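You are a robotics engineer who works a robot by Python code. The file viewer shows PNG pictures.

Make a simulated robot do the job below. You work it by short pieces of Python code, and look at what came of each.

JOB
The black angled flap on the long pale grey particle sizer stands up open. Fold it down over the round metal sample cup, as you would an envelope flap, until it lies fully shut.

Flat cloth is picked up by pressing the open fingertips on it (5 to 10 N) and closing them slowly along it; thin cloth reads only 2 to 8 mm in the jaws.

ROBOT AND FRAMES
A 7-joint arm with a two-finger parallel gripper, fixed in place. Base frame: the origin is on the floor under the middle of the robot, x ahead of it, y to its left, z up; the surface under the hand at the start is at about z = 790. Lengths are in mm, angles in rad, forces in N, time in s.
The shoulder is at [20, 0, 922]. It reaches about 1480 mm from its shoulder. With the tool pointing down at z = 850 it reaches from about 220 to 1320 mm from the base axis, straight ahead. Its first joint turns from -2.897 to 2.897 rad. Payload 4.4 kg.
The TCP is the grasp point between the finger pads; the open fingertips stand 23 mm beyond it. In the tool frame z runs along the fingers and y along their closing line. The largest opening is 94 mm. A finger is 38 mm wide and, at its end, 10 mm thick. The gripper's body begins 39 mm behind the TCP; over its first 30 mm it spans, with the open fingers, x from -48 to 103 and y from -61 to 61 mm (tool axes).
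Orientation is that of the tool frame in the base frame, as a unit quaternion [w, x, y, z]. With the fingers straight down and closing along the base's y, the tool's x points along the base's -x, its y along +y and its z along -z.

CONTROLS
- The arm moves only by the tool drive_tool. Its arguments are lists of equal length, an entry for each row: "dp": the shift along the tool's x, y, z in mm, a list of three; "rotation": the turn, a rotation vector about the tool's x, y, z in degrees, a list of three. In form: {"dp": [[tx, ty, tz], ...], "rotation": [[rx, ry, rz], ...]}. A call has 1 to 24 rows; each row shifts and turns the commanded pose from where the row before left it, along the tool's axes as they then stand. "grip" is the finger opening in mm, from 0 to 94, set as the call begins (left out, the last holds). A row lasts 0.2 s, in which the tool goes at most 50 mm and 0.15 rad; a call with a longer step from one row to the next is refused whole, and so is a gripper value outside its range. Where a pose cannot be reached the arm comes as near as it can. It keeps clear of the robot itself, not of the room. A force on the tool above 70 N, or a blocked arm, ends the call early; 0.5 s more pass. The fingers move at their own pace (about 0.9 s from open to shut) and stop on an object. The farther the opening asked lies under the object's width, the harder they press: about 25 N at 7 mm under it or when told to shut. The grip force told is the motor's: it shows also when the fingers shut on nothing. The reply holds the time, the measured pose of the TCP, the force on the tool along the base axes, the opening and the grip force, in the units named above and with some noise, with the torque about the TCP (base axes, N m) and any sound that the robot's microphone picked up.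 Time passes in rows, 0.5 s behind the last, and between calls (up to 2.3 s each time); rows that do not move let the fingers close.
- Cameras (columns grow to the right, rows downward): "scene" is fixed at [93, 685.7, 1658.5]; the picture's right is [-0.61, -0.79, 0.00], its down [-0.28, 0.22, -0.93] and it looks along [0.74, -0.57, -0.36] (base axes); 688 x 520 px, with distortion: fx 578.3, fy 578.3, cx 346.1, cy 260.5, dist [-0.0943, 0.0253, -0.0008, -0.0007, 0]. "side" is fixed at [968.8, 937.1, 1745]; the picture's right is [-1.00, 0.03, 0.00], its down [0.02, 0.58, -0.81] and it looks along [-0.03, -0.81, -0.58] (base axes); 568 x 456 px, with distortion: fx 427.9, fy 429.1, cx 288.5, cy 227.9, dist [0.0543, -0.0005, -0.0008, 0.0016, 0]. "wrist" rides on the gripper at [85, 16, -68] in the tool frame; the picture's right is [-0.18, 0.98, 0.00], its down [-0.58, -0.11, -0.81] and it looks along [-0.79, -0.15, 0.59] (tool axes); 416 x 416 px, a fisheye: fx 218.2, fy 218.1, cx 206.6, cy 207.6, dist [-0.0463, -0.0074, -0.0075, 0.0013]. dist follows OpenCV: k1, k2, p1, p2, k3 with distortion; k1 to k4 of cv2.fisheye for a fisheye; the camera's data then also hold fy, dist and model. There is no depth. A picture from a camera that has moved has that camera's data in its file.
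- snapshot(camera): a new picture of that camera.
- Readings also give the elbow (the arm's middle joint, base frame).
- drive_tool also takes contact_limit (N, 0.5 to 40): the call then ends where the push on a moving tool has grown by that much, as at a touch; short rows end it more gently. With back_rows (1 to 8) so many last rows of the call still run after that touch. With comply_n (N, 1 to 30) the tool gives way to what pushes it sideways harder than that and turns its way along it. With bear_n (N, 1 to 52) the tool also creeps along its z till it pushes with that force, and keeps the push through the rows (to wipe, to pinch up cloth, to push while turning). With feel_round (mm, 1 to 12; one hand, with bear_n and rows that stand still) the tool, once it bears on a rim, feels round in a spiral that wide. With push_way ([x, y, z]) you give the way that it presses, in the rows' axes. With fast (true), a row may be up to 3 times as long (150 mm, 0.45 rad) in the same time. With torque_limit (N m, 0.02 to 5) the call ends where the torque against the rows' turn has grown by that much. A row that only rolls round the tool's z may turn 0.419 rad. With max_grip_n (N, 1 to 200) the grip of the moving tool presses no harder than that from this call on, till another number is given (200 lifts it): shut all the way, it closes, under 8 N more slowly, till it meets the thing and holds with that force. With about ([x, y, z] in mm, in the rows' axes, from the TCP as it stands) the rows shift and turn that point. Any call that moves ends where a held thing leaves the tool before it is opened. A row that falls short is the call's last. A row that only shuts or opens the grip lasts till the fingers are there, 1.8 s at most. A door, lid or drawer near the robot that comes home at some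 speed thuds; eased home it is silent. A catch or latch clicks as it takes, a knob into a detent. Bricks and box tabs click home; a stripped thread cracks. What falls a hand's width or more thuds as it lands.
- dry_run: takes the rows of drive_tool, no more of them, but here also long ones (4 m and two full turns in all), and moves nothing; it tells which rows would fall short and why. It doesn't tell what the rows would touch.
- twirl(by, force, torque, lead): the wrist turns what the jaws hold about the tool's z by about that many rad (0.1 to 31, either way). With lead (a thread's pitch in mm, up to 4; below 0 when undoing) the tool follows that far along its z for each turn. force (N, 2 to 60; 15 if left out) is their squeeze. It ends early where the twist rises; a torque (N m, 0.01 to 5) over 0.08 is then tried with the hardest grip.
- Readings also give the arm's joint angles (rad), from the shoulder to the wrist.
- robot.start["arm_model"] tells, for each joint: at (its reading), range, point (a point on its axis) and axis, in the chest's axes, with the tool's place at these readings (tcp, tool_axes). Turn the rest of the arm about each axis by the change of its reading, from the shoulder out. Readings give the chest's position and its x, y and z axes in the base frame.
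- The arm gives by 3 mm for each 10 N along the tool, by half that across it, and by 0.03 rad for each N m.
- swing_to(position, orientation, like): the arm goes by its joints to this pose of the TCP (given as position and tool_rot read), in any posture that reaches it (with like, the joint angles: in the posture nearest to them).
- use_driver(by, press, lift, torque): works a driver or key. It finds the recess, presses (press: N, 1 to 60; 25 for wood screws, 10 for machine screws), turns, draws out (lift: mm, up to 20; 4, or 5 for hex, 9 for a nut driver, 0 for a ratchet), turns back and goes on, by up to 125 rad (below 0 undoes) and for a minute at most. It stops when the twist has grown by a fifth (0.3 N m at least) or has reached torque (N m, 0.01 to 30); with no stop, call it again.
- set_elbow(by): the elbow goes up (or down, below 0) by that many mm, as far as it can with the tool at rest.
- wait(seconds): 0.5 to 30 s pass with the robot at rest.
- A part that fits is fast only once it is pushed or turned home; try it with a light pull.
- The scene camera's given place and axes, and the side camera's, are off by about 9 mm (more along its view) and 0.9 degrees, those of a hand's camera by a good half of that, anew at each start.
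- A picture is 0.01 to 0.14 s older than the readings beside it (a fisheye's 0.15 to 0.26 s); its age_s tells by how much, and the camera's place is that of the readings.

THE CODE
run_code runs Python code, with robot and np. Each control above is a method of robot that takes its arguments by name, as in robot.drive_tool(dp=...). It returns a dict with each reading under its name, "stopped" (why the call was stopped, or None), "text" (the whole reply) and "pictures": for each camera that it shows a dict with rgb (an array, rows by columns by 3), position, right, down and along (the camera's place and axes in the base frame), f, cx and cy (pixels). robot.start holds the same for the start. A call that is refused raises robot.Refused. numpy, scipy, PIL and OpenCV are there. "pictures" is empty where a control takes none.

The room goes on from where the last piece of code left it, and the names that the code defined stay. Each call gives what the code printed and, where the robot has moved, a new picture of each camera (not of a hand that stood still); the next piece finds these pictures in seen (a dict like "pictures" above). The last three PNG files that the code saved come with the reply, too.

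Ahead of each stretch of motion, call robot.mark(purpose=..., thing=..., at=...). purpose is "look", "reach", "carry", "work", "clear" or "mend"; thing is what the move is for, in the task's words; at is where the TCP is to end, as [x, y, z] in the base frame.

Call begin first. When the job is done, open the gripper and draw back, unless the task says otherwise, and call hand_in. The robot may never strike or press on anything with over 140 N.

Request:
begin()

```text
The code runs in /workdir/runs/start0.
time: 0.0
position: [640.1, -270.3, 1526.2]
tool_rot: [0.0, -0.001, 1.0, 0.0]
force: [-1.0, 0.5, 0.1]
wrist_torque: [0.0, 0.01, -0.03]
opening: 94.1
gripper_force: 0.0
joint angles: [0.41, -0.019, 0.073, 1.421, 0.0, 1.667, -0.41]
elbow: [75.0, -26.5, 1594.7]
chest position: [-1.0, -0.7, 921.6]
chest axes: [[1.0, 0.0, 0.0], [0.0, 1.0, 0.0], [0.0, 0.0, 1.0]]
at 0 s; pictures: scene, wrist, side
```

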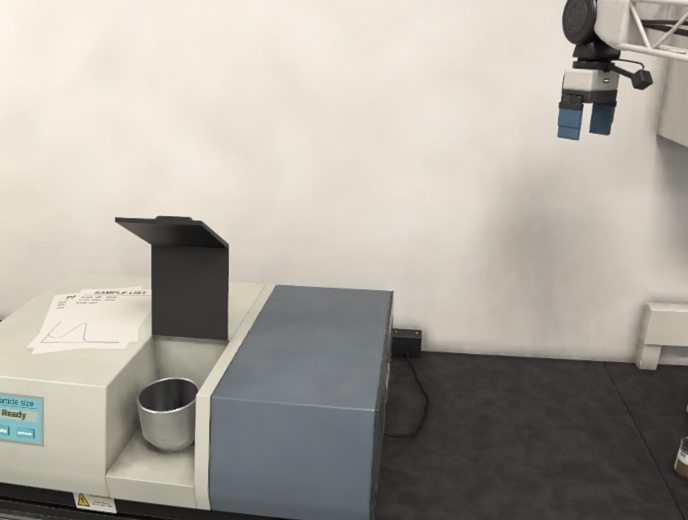

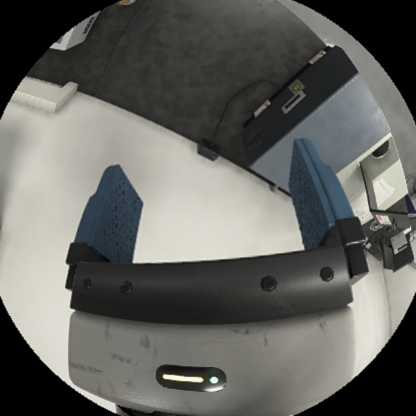

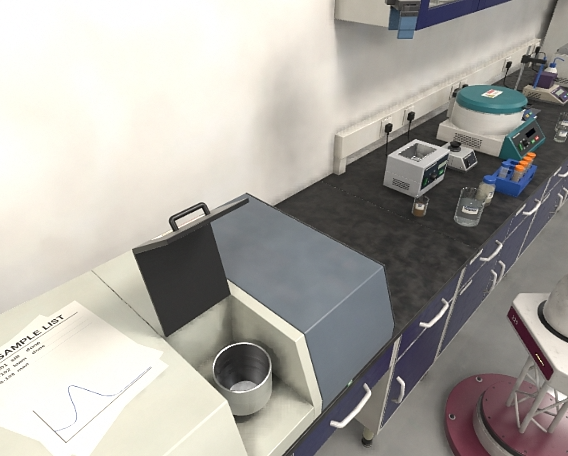

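```python
from PIL import Image
import cv2
S=robot.start
print(S.keys())
for k,p in S['pictures'].items():
    print(k,{a:(b if a!='rgb' else b.shape) for a,b in p.items()})
print(S['arm_model'])
def crop(p,box,sc,name):
    im=Image.fromarray(p['rgb']).crop(box)
    im=im.resize((im.width*sc,im.height*sc),Image.BICUBIC); im.save(name)
crop(S['pictures']['scene'],(80,190,300,520),4,'a.png')
crop(S['pictures']['side'],(110,180,350,456),4,'b.png')
crop(S['pictures']['wrist'],(0,0,416,416),2,'c.png')
```

```text
dict_keys(['stopped', 'text', 'time', 'position', 'tool_rot', 'force', 'wrist_torque', 'opening', 'gripper_force', 'joint angles', 'elbow', 'chest position', 'chest axes', 'pictures', 'arm_model'])
scene {'position': array([  93. ,  685.7, 1658.5]), 'right': array([-0.6134, -0.7897,  0.    ]), 'down': array([-0.2848,  0.2212, -0.9327]), 'along': array([ 0.7366, -0.5722, -0.3607]), 'f': 578.3, 'cx': 346.1, 'cy': 260.5, 'fy': 578.3, 'dist': array([-0.0943,  0.0253, -0.0008, -0.0007,  0.    ]), 'model': 'radial', 'age_s': 0.047, 'rgb': (520, 688, 3)}
wrist {'position': array([ 555. , -254.2, 1595.2]), 'right': array([1.848e-01, 9.828e-01, 6.000e-04]), 'down': array([ 0.5815, -0.1098,  0.8061]), 'along': array([ 0.7923, -0.1486, -0.5917]), 'f': 218.2, 'cx': 206.6, 'cy': 207.6, 'fy': 218.1, 'dist': array([-0.0463, -0.0074, -0.0075,  0.0013]), 'model': 'fisheye', 'age_s': 0.244, 'rgb': (416, 416, 3)}
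side {'position': array([ 968.8,  937.1, 1745. ]), 'right': array([-0.9994,  0.0346,  0.    ]), 'down': array([ 0.0202,  0.5842, -0.8114]), 'along': array([-0.0281, -0.8109, -0.5845]), 'f': 427.9, 'cx': 288.5, 'cy': 227.9, 'fy': 429.1, 'dist': array([ 0.0543, -0.0005, -0.0008,  0.0016,  0.    ]), 'model': 'radial', 'age_s': 0.046, 'rgb': (456, 568, 3)}
{'at': [0.40998, -0.01902, 0.07295, 1.42122, 0.0, 1.66627, -0.40998], 'range': [[-2.86234, 2.86234], [-1.46608, 2.05949], [-0.45379, 1.65806], [0.03491, 2.56563], [-2.86234, 2.86234], [-2.00713, 2.00713], [-3.00197, 3.00197]], 'point': [[20.0, 0.0, -221.9], [20.0, 0.0, 0.0], [14.1, 2.6, 337.9], [75.6, -24.2, 672.8], [253.7, -101.6, 740.6], [641.0, -270.0, 781.1], [641.0, -270.0, 711.1]], 'axis': [[0.0, 0.0, -1.0], [0.3987, 0.9171, 0.0], [0.3987, 0.9171, 0.0], [0.3987, 0.9171, 0.0], [0.9129, -0.3968, 0.0955], [0.3987, 0.9171, 0.0], [0.0, -0.0001, -1.0]], 'slides': [False, False, False, False, False, False, False], 'tcp': [641.0, -270.0, 604.1], 'tool_axes': [[-1.0, 0.0001, 0.0], [0.0001, 1.0, -0.0001], [0.0, -0.0001, -1.0]]}
at 0 s; pictures: a.png, b.png, c.png
```

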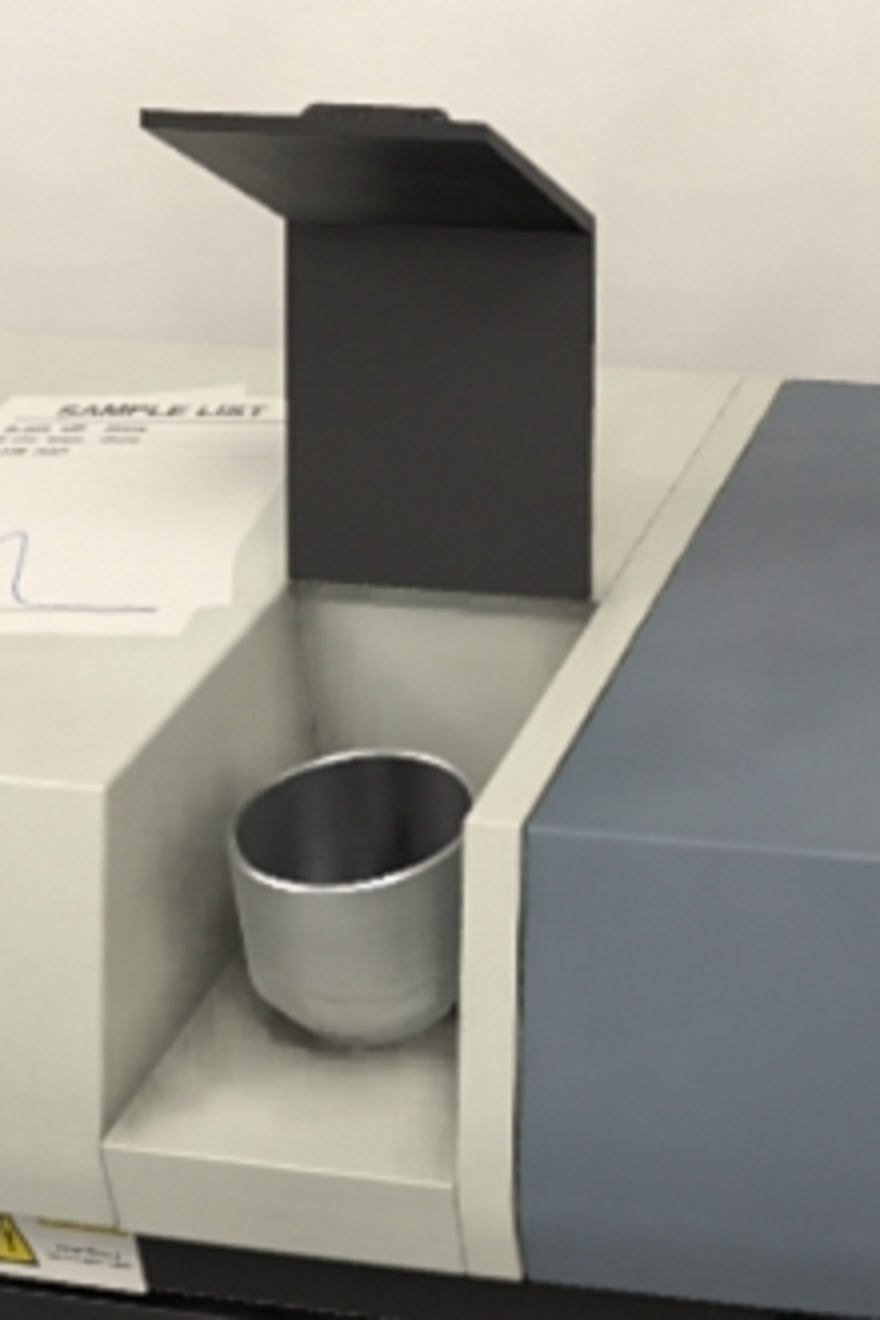

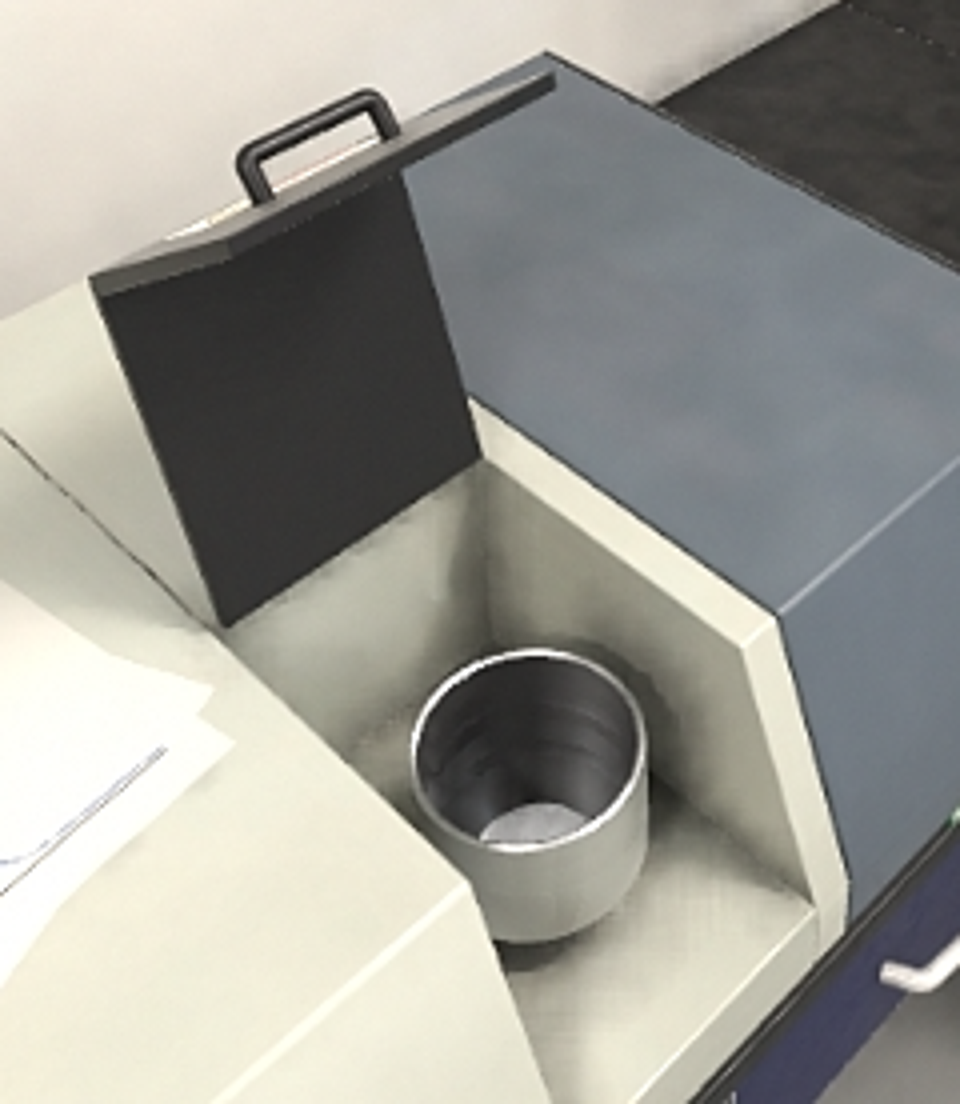

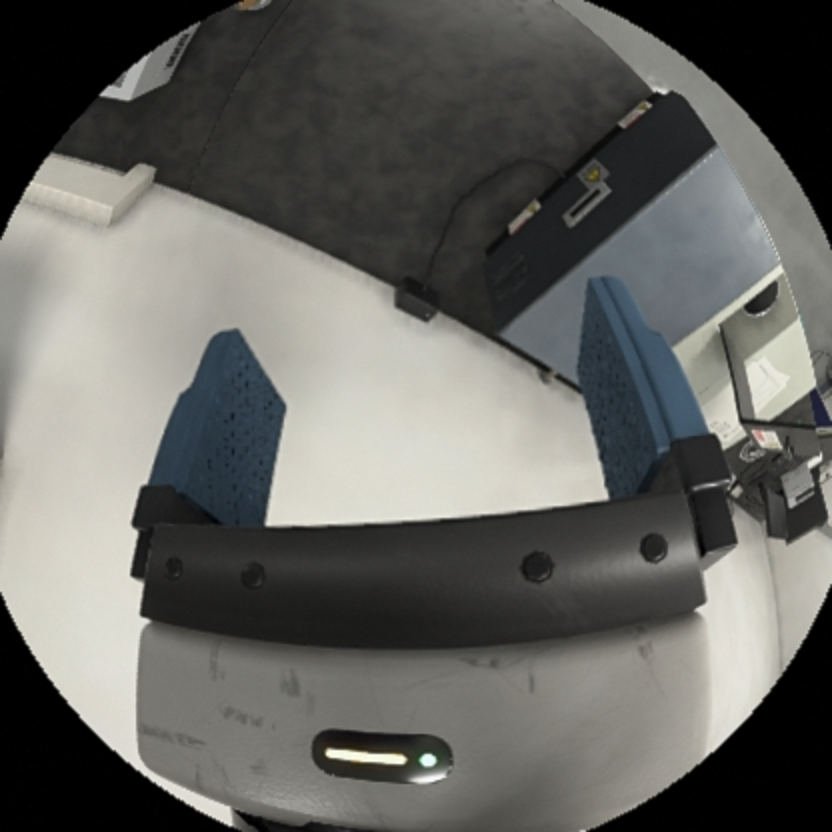

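```python
np.set_printoptions(precision=1,suppress=True)
def K(p): return np.array([[p['f'],0,p['cx']],[0,p.get('fy',p['f']),p['cy']],[0,0,1.]])
def Rm(p): return np.array([p['right'],p['down'],p['along']])
def ray(p,uv):
    uv=np.array(uv,float).reshape(1,1,2)
    if p['model']=='fisheye': n=cv2.fisheye.undistortPoints(uv,K(p),np.array(p['dist'],float))[0,0]
    else: n=cv2.undistortPoints(uv,K(p),np.array(p['dist'],float))[0,0]
    d=Rm(p).T@np.array([n[0],n[1],1]); return np.array(p['position'],float),d/np.linalg.norm(d)
def proj(p,X):
    X=np.atleast_2d(X); c=(X-p['position'])@Rm(p).T
    if p['model']=='fisheye':
        r=np.hypot(c[:,0],c[:,1]); th=np.arctan2(r,c[:,2]); k=p['dist']
        td=th*(1+k[0]*th**2+k[1]*th**4+k[2]*th**6+k[3]*th**8)
        return np.c_[p['cx']+p['f']*td*c[:,0]/r,p['cy']+p['fy']*td*c[:,1]/r]
    return cv2.projectPoints(c.reshape(-1,1,3),np.zeros(3),np.zeros(3),K(p),np.array(p['dist'],float))[0][:,0]
def tri(obs):
    A=np.zeros((3,3));b=np.zeros(3);rs=[ray(p,uv) for p,uv in obs]
    for o,d in rs:
        M=np.eye(3)-np.outer(d,d);A+=M;b+=M@o
    X=np.linalg.solve(A,b)
    return X,[np.linalg.norm(np.cross(X-o,d)) for o,d in rs]
sc=S['pictures']['scene'];sd=S['pictures']['side'];wr=S['pictures']['wrist']
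A=lambda u,v:(80+u/4-.5,190+v/4-.5);B=lambda u,v:(110+u/4-.5,180+v/4-.5)
pts={'hL':((290,580),(224,628)),'hR':((592,600),(483,458)),'bLi':((287,218),(103,297)),'tLt':((141,110),(226,238)),'tLb':((141,126),(230,258)),'tRt':((487,124),(553,72)),'tRb':((487,140),(555,88)),'cL':((105,790),(467,882)),'cR':((468,822),(742,648)),'fR':((455,1187),(812,908)),'blue':((527,828),(778,615))}
P={}
for k,(a,b) in pts.items():
    X,e=tri([(sc,A(*a)),(sd,B(*b))]);P[k]=X;print(k,X,np.array(e))
print(tri([(sc,(392,291)),(sd,(246.5,193))]),tri([(sc,(376,410)),(sd,(384,265))]))
crop(sc,(100,200,250,270),8,'a.png')
crop(sd,(125,185,265,275),8,'b.png')
crop(sc,(530,50,670,160),6,'c.png')
print(proj(sc,np.array([[640,-270+47,1503],[640,-270-47,1503]])),proj(sd,np.array([[640,-270+47,1503],[640,-270-47,1503]])))
```

```text
hL [1195.1  354.7 1070.5] [4.7 4.7]
hR [1075.7  237.8 1070.4] [6.4 6.4]
bLi [1225.1  321.1 1257.4] [5.7 5.7]
tLt [1136.9  410.  1354.6] [4.6 4.6]
tLb [1136.4  411.5 1346.9] [5.1 5.1]
tRt [1018.2  293.3 1353.9] [4.7 4.7]
tRb [1017.8  294.3 1346.6] [4.9 4.9]
cL [1063.3  493.7 1063.8] [4.5 4.5]
cR [ 937.2  370.7 1064.3] [5.6 5.6]
fR [900.9 412.  904.4] [5. 5.]
blue [ 917.9  350.9 1064.1] [5.1 5.1]
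(array([1059.5, -206.7, 1064. ]), [np.float64(6.273032058637734), np.float64(6.273032058637905)]) (array([ 709.3,  145.5, 1064. ]), [np.float64(5.376713320656933), np.float64(5.376713320656822)])
[[567.7 137.6]
 [595.9 133. ]] [[403.6  32.8]
 [394.9  25. ]]
at 0 s; pictures: a.png, b.png, c.png
```

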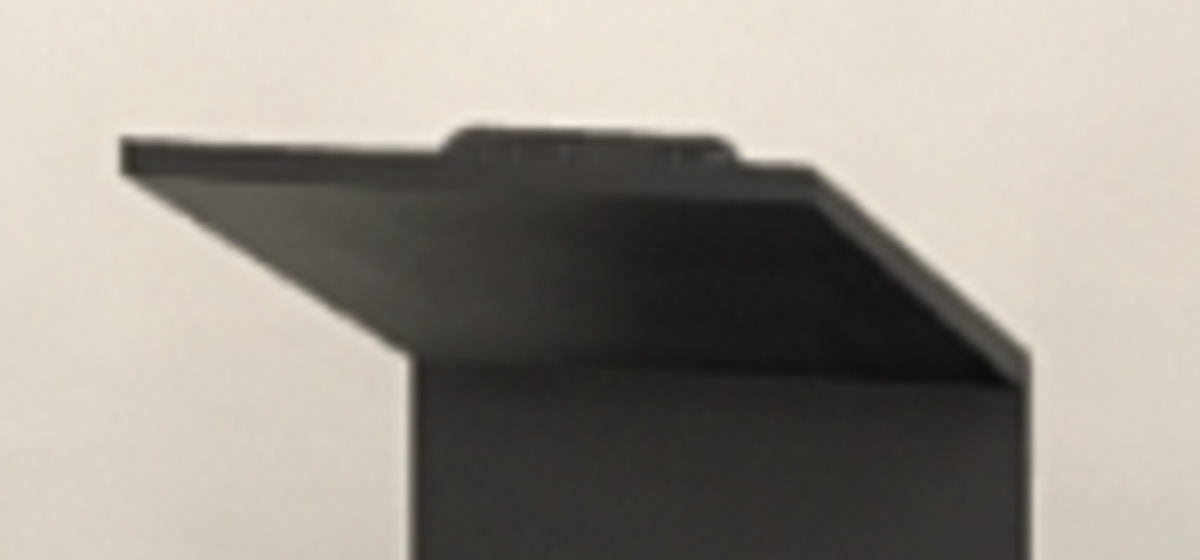

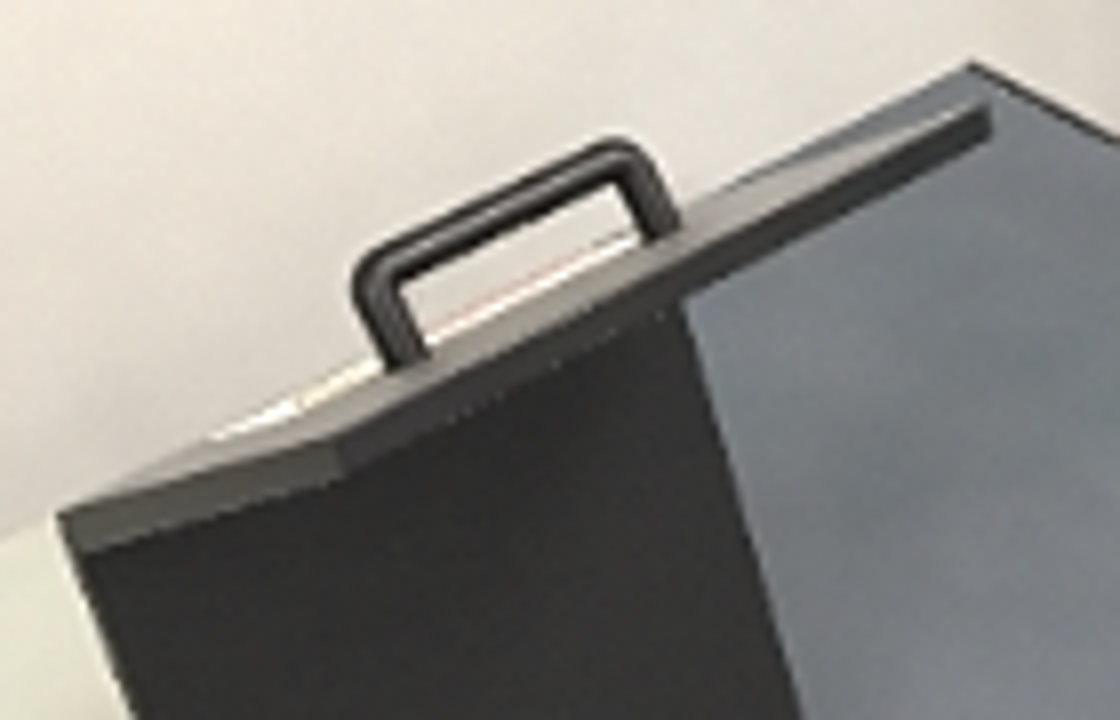

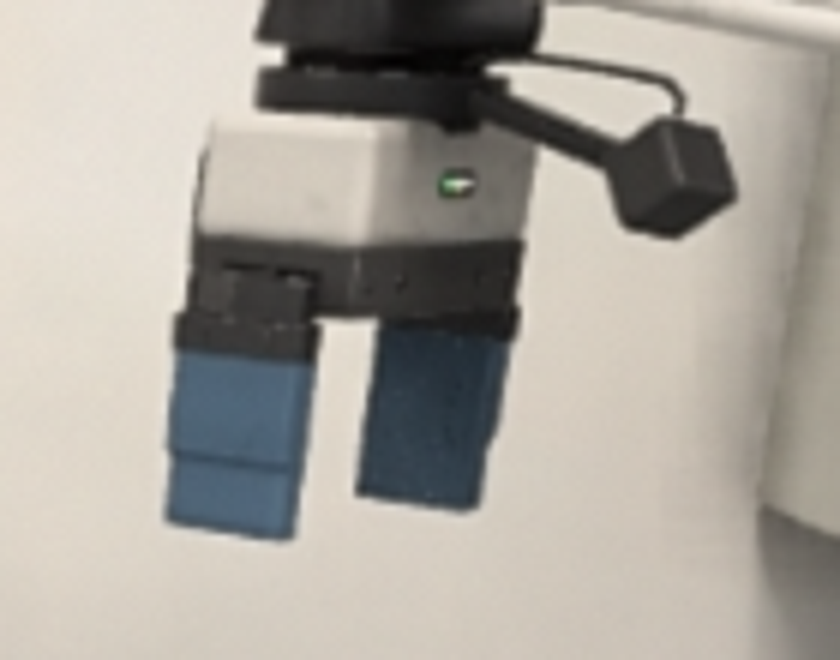

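```python
def avg(cam,n=6):
    ps=[]
    for i in range(n):
        r=robot.snapshot(camera=cam); ps.append(r['pictures'][cam])
    p=dict(ps[-1]); p['rgb']=np.mean([q['rgb'] for q in ps],0).round().astype(np.uint8)
    for k in ('position','right','down','along'): p[k]=np.mean([q[k] for q in ps],0)
    return p,r
sc,r=avg('scene');sd,r=avg('side');wr,r=avg('wrist')
print(r['text'])
from PIL import ImageDraw
def gcrop(p,box,s,name,gamma=1.0,pts=None,step=10):
    a=(255*(p['rgb']/255.)**gamma).astype(np.uint8)
    im=Image.fromarray(a).crop(box); im=im.resize((im.width*s,im.height*s),Image.BICUBIC); d=ImageDraw.Draw(im)
    for u in range(-(-box[0]//step)*step,box[2],step):
        x=(u-box[0]+.5)*s; d.line([x,0,x,8],fill='red'); d.text((x+2,8),str(u),fill='red')
    for v in range(-(-box[1]//step)*step,box[3],step):
        y=(v-box[1]+.5)*s; d.line([0,y,8,y],fill='red'); d.text((10,y-4),str(v),fill='red')
    if pts is not None:
        for u,v in pts:
            x=(u-box[0]+.5)*s;y=(v-box[1]+.5)*s; d.ellipse([x-2,y-2,x+2,y+2],fill='lime')
    im.save(name)
gcrop(sd,(370,0,440,50),14,'a.png',.7)
gcrop(wr,(320,110,416,250),8,'b.png',.7)
gcrop(sc,(545,90,625,150),12,'c.png',.7)
print(tri([(sc,(100+462/8-.5,200+143/8-.5)),(sd,(125+372/8-.5,185+275/8-.5))]))
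print(tri([(sc,(100+718/8-.5,200+153/8-.5)),(sd,(125+622/8-.5,185+152/8-.5))]))
```

```text
taken
(array([1147.8,  327.5, 1335.2]), [np.float64(4.816824387678391), np.float64(4.816824387678546)])
(array([1101. ,  281.7, 1335.6]), [np.float64(4.445895569293075), np.float64(4.445895569293109)])
at 0 s; pictures: a.png, b.png, c.png
```

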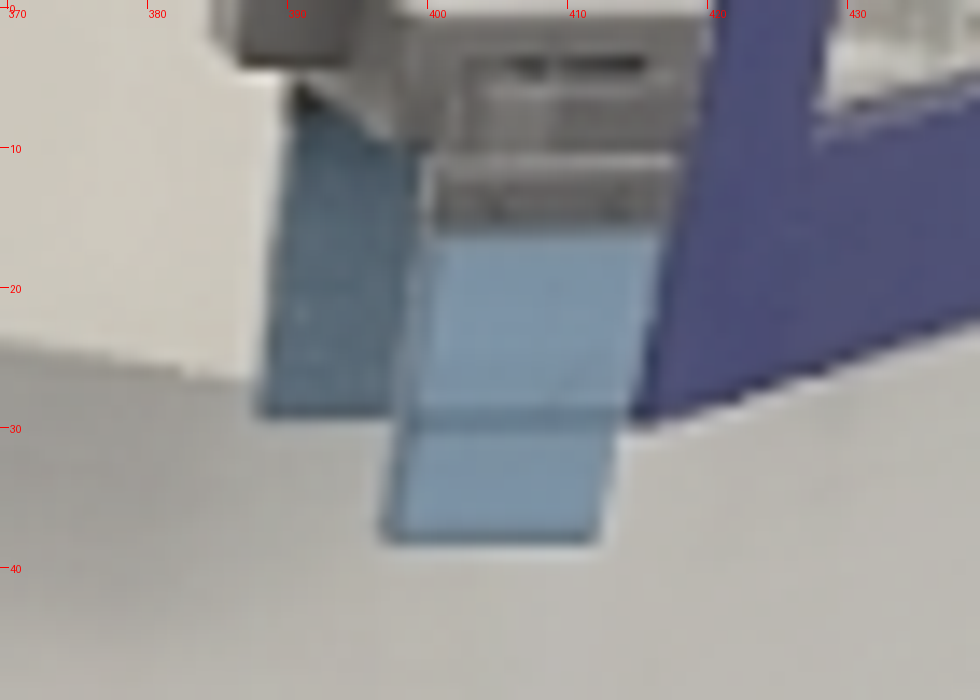

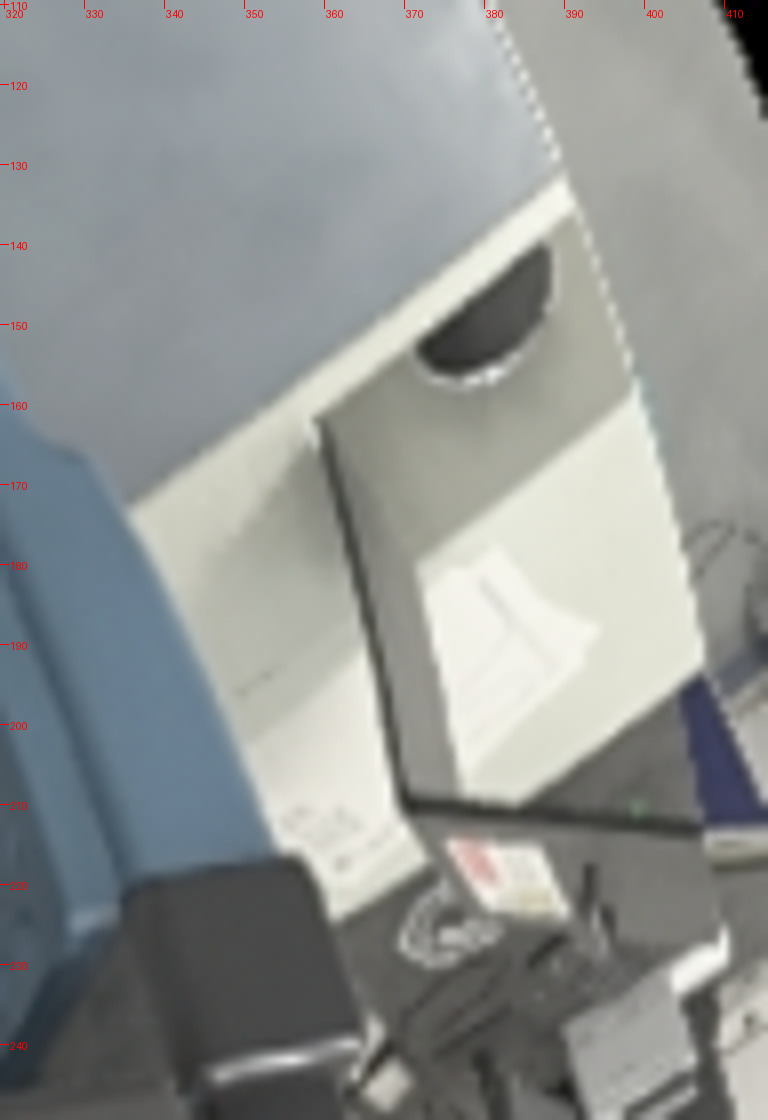

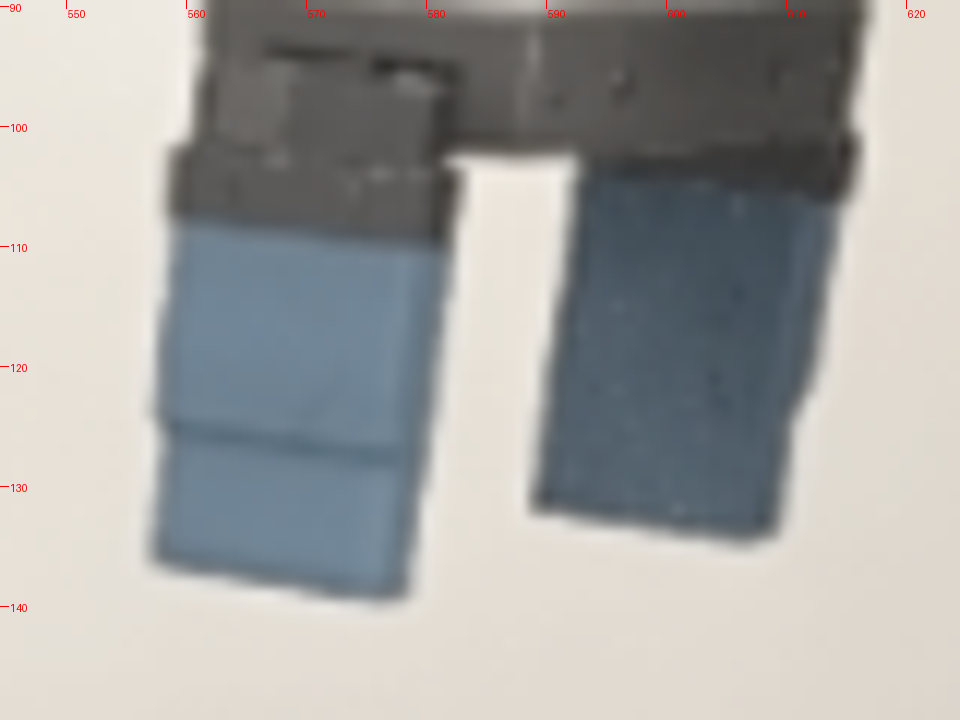

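```python
from scipy.optimize import least_squares
from scipy.spatial.transform import Rotation as Ro
def q2R(q): return Ro.from_quat([q[1],q[2],q[3],q[0]]).as_matrix()
def R2q(R): q=Ro.from_matrix(R).as_quat(); return [q[3],q[0],q[1],q[2]]
def adj(p,d):
    R=Rm(p).T; q=dict(p); q['position']=p['position']+R@d[:3]; R=R@Ro.from_rotvec(np.radians(d[3:])).as_matrix()
    q['right'],q['down'],q['along']=R.T; return q
init=dict(x=1135,y=296,z=1070,yaw=44.4,w=83.5,W=88,bf=-45,bz=187,bof=-52,boz=190,ttf=80,ttz=284,tbf=82,tbz=277,cf=191,cz=-6,ff=247,fz=-166,ba=-116,ea=-408,ef=-305,hf=14,hz=265,hw=33)
names=list(init)
def frame(m):
    y=np.radians(m['yaw']); return np.array([m['x'],m['y'],m['z']]),np.array([[np.cos(y),np.sin(y),0],[-np.sin(y),np.cos(y),0],[0,0,1]]).T
def model(m):
    O,F=frame(m); w=m['w'];W=m['W']; L={}
    for s,n in((1,'L'),(-1,'R')):
        L['h'+n]=(s*w,0,0);L['b'+n+'i']=(s*w,m['bf'],m['bz']);L['b'+n+'o']=(s*w,m['bof'],m['boz']);L['t'+n+'t']=(s*w,m['ttf'],m['ttz']);L['t'+n+'b']=(s*w,m['tbf'],m['tbz'])
        L['c'+n]=(s*W,m['cf'],m['cz']);L['f'+n]=(s*W,m['ff'],m['fz']);L['H'+n]=(s*m['hw'],m['hf'],m['hz'])
    L['blue']=(m['ba'],m['cf'],m['cz']);L['blueB']=(m['ba'],m['ef'],m['cz']);L['eF']=(m['ea'],m['cf'],m['cz']);L['eB']=(m['ea'],m['ef'],m['cz'])
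    return {k:O+F@np.array(v) for k,v in L.items()}
A8=lambda u,v:(100+u/8-.5,200+v/8-.5);B8=lambda u,v:(125+u/8-.5,185+v/8-.5)
obs=[]
for k,(a,b) in pts.items(): obs+=[(0,sc,k,A(*a),.5),(1,sd,k,B(*b),.5)]
obs+=[(0,sc,'eB',(392,291),.8),(1,sd,'eB',(246.5,193),.8),(0,sc,'eF',(376,410),1),(1,sd,'eF',(384,265),1),(0,sc,'fL',A(105,1143),.5),(0,sc,'blueB',A(784,380),.5),
 (0,sc,'bRo',A8(1030,352),.5),(0,sc,'bRi',A8(1015,385),.6),(1,sd,'bLo',B8(56,514),.5),
 (0,sc,'HL',A8(462,143),1),(0,sc,'HR',A8(718,153),1),(1,sd,'HL',B8(368,275),.7),(1,sd,'HR',B8(624,150),.7)]
for X,uv in [((659,-213.3,1503),(557,136.7)),((621,-213.3,1503),(576.3,139.8)),((659,-317.3,1503),(588.6,132.2)),((621,-317.3,1503),(606.5,134.8))]: obs.append((0,sc,np.array(X,float),uv,.8))
for X,uv in [((659,-213.3,1503),(397.7,38.4)),((621,-213.3,1503),(412,38.4)),((659,-317.3,1503),(388.5,29.4))]: obs.append((1,sd,np.array(X,float),uv,.8))
for k,uv in dict(hR=(360.5,162),hL=(371.5,180),bRo=(369.5,210.7),tRt=(407.5,214),cR=(391.5,136),cL=(399,159),blue=(389.7,131.5),eB=(249,167),eF=(358,74)).items(): obs.append((2,wr,k,uv,.9))
sig=np.array([[5,5,9,.55,.55,.55]]*2+[[3,3,5,.3,.3,.3]])
def res(x,v=False):
    d=x[:18].reshape(3,6); m=dict(zip(names,x[18:])); M=model(m); r=[(d/sig).ravel()]
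    for c,p,k,uv,s in obs:
        e=proj(adj(p,d[c]),M[k] if isinstance(k,str) else k)[0]-uv; r.append(e/s)
        if v and np.linalg.norm(e)>1: print(c,k,e)
    return np.concatenate(r)
def fit():
    global D,m,O,F,M
    s=least_squares(res,np.r_[np.zeros(18),[init[k] for k in names]],loss='soft_l1')
    res(s.x,True); D=s.x[:18].reshape(3,6); m=dict(zip(names,s.x[18:])); sdv=np.sqrt(np.diag(np.linalg.inv(s.jac.T@s.jac)))
    print(D); print({k:(round(float(m[k]),1),round(float(e),1)) for k,e in zip(names,sdv[18:])}); O,F=frame(m); M=model(m)
fit()
gcrop(wr,(320,110,416,250),8,'b.png',.7,proj(adj(wr,D[2]),np.array(list(M.values()))))
gcrop(sd,(120,190,330,430),5,'a.png',.8,proj(adj(sd,D[1]),np.array(list(M.values()))))
```

```text
0 fR [ 1.3 -0.1]
0 blueB [1.4 0.1]
2 hL [-0.1  1.4]
2 eF [ 0.3 -1.4]
[[-4.4 -1.7 -3.3 -0.2  0.  -0.2]
 [ 1.8 -2.3 -1.4  0.3 -0.1 -0.3]
 [-0.7 -1.2 -0.4 -0.  -0.1 -0.2]]
{'x': (1132.7, 3.4), 'y': (298.5, 4.0), 'z': (1073.5, 3.1), 'yaw': (45.0, 0.2), 'w': (82.9, 0.6), 'W': (87.2, 0.7), 'bf': (-44.0, 2.4), 'bz': (187.3, 1.9), 'bof': (-53.8, 2.2), 'boz': (192.9, 1.9), 'ttf': (79.9, 1.9), 'ttz': (283.7, 2.1), 'tbf': (81.1, 1.9), 'tbz': (276.2, 2.0), 'cf': (191.7, 1.8), 'cz': (-5.5, 1.3), 'ff': (246.4, 2.3), 'fz': (-166.0, 2.2), 'ba': (-115.1, 1.1), 'ea': (-407.9, 2.5), 'ef': (-305.1, 3.3), 'hf': (13.6, 2.2), 'hz': (265.0, 2.2), 'hw': (33.2, 0.8)}
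at 0 s; pictures: b.png, a.png
```

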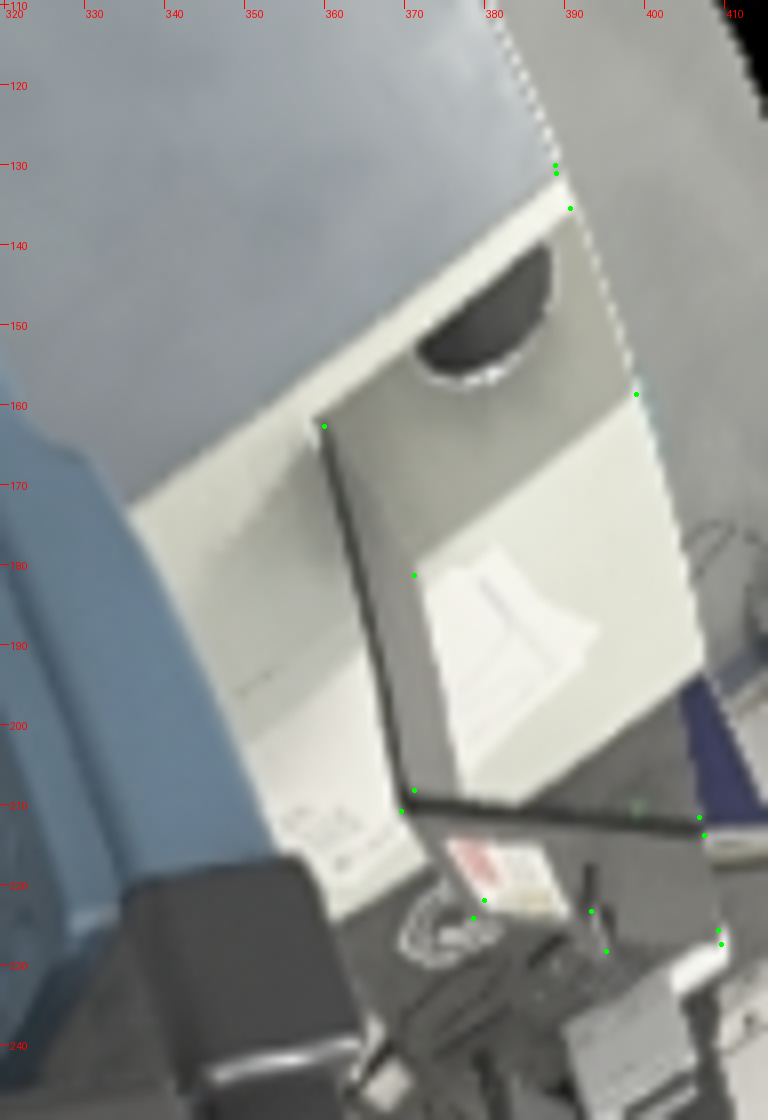

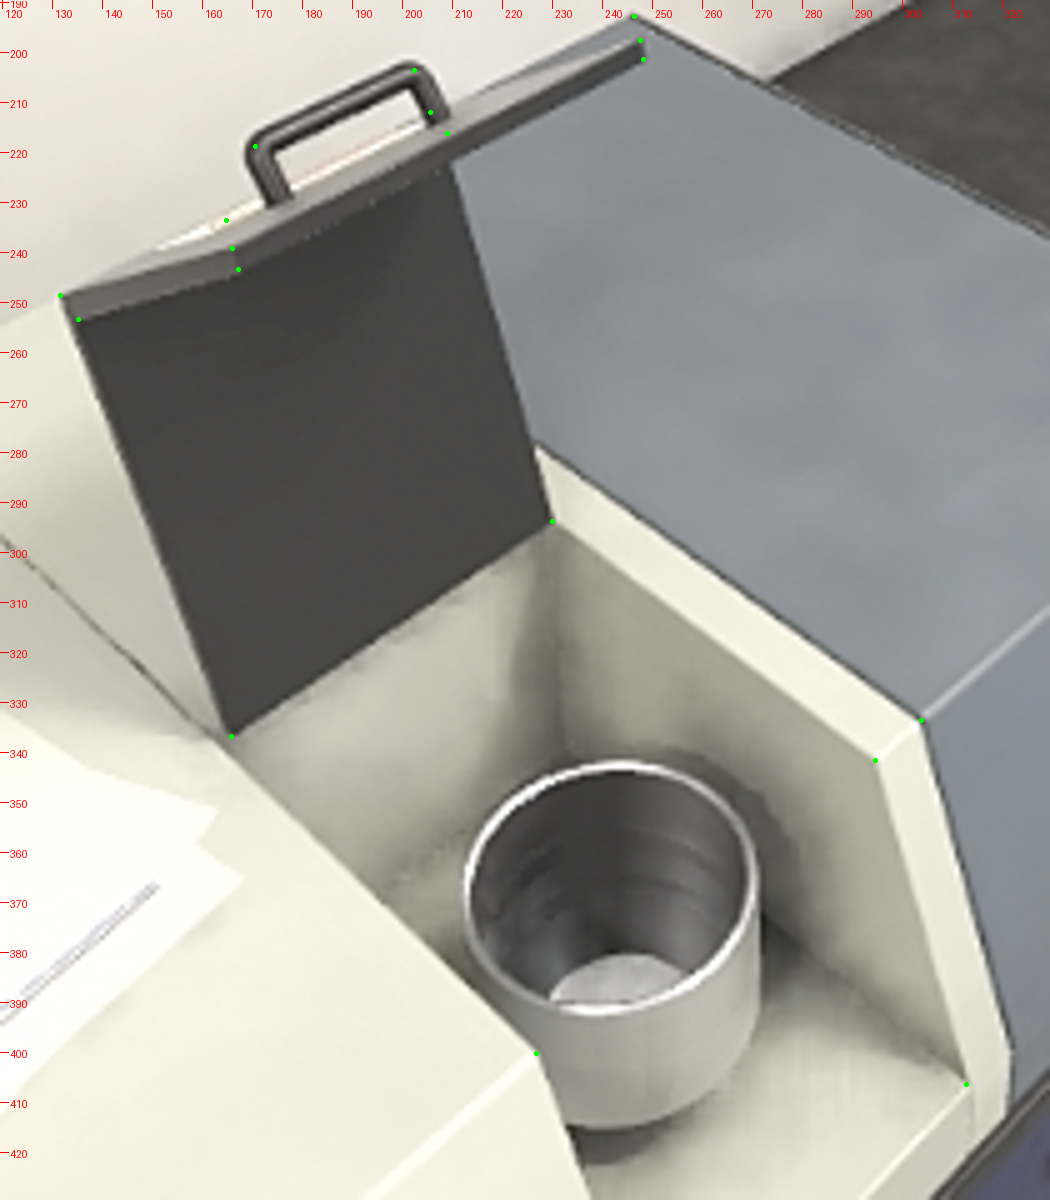

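```python
from scipy.spatial.transform import Slerp
def handR(phi,tau=20):
    ph,t=np.radians([phi,tau]); n=np.array([0,np.cos(ph),np.sin(ph)]); a=np.array([1.,0,0])
    z=-n*np.cos(t)+a*np.sin(t); y=np.array([0,np.sin(ph),-np.cos(ph)]); return F@np.c_[np.cross(y,z),y,z]
def rows(p0,R0,poses):
    dp=[];ro=[]
    for p,R in poses:
        dp.append((R0.T@(p-p0)).tolist()); ro.append(np.degrees(Ro.from_matrix(R0.T@R).as_rotvec()).tolist()); p0,R0=p,R
    return dict(dp=dp,rotation=ro)
def prof(n,up=3,dn=3):
    v=np.array([min(1,(i+1)/(up+1),(n-i)/(dn+1)) for i in range(n)]); return np.cumsum(v)/v.sum()
def line(p0,R0,p1,R1,s):
    sl=Slerp([0,1],Ro.from_matrix([R0,R1])); return [(p0+(p1-p0)*t,sl(min(t,1)).as_matrix()) for t in s]
H=(M['HL']+M['HR'])/2; PHI=115; Rg=handR(PHI); pg=H-14.5*Rg[:,2]; ppre=pg-65*Rg[:,2]
hinge=O+F@np.array([0,-7,-4.])
def arc(p,R,hinge,angs):
    out=[]
    for t in angs:
        Q=Ro.from_rotvec(-np.radians(t)*F[:,0]).as_matrix(); out.append((hinge+Q@(p-hinge),Q@R))
    return out
p0=np.array(S['position']);R0=q2R(S['tool_rot'])
poses=[(ppre,Rg),(pg,Rg)]+arc(pg,Rg,hinge,np.linspace(8,106,14))
print(H,ppre,pg,poses[-1][0]); print(np.round(Rg,2).tolist())
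print(robot.dry_run(**rows(p0,R0,poses))['text'])
app=rows(p0,R0,line(p0,R0,ppre,Rg,prof(20,3,4)))
print(np.linalg.norm(app['dp'],axis=1)); print(robot.dry_run(**app)['text'])
```

```text
[1123.1  308.1 1338.6] [1126.2  266.6 1406.3] [1123.7  300.5 1350.9] [945.9 478.5 977.7]
[[-0.77, -0.64, -0.04], [-0.56, 0.64, 0.52], [-0.31, 0.42, -0.85]]
every row is in reach
[11.1 22.2 33.4 44.5 44.5 44.5 44.5 44.5 44.5 44.5 44.5 44.5 44.5 44.5
 44.5 44.5 35.6 26.7 17.8  8.9]
every row is in reach
at 0 s; pictures: scene, wrist, side
```

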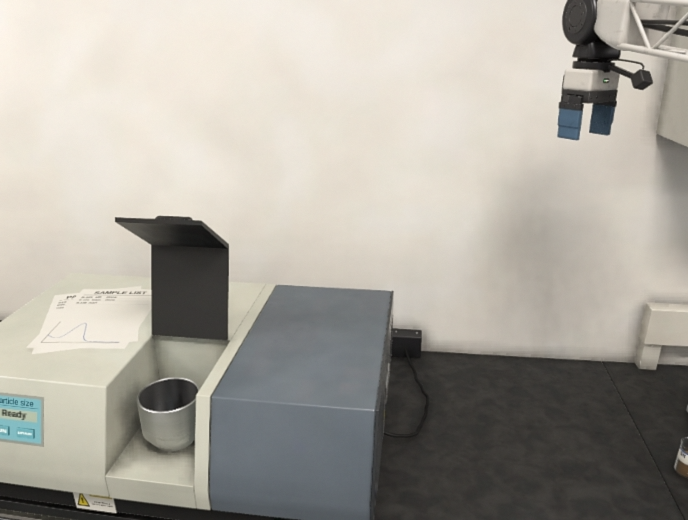

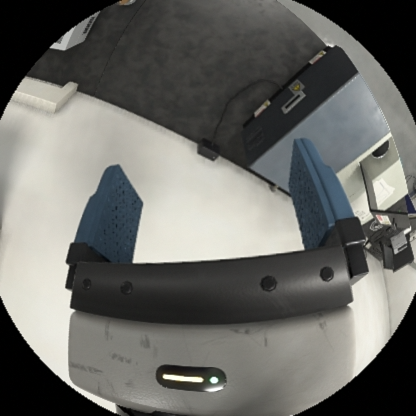

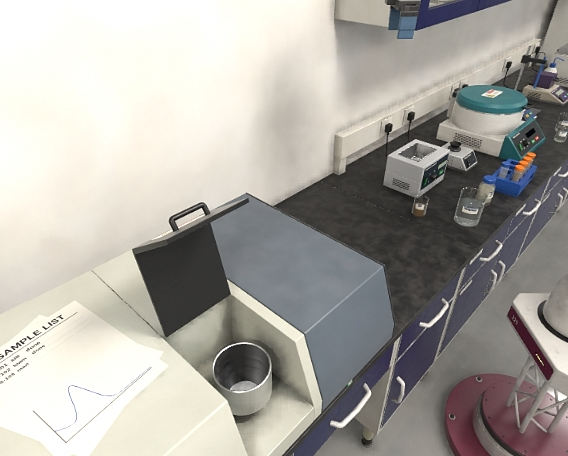

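```python
robot.mark(purpose="reach",thing="handle of the black angled flap",at=pg.tolist())
r=robot.drive_tool(**app,grip=36); print(r['text']); r1=r
sc1,_=avg('scene');sd1,_=avg('side');wr1,_=avg('wrist')
gcrop(wr1,(0,0,416,416),3,'a.png',.6,proj(adj(wr1,D[2]),np.array(list(M.values()))),20)
p1=np.array(r['position']);R1=q2R(r['tool_rot']);o=r['opening']/2
tips=np.array([[x,y,23] for x in(19,-19) for y in(o+10,o,-o,-o-10)])@R1.T+p1
gcrop(sc1,(110,130,280,260),7,'b.png',.7,proj(adj(sc1,D[0]),tips))
gcrop(sd1,(120,110,280,260),7,'c.png',.7,proj(adj(sd1,D[1]),tips))
```

```text
time: 4.5
position: [1128.5, 265.1, 1406.3]
tool_rot: [0.075, -0.333, 0.902, 0.264]
force: [-0.6, -0.3, 0.1]
wrist_torque: [0.03, 0.0, 0.02]
opening: 35.9
gripper_force: 0.1
joint angles: [-0.154, 0.904, -0.077, 0.442, 0.567, 1.789, -0.403]
elbow: [560.2, 83.6, 1323.4]
joints allow a turn about the tool's z of: [3.316, -2.618]
chest position: [-1.0, -0.7, 921.6]
chest axes: [[1.0, 0.0001, 0.0], [-0.0001, 1.0, 0.0], [0.0, 0.0, 1.0]]
at 4 s; pictures: scene, wrist, side, a.png, b.png, c.png
```

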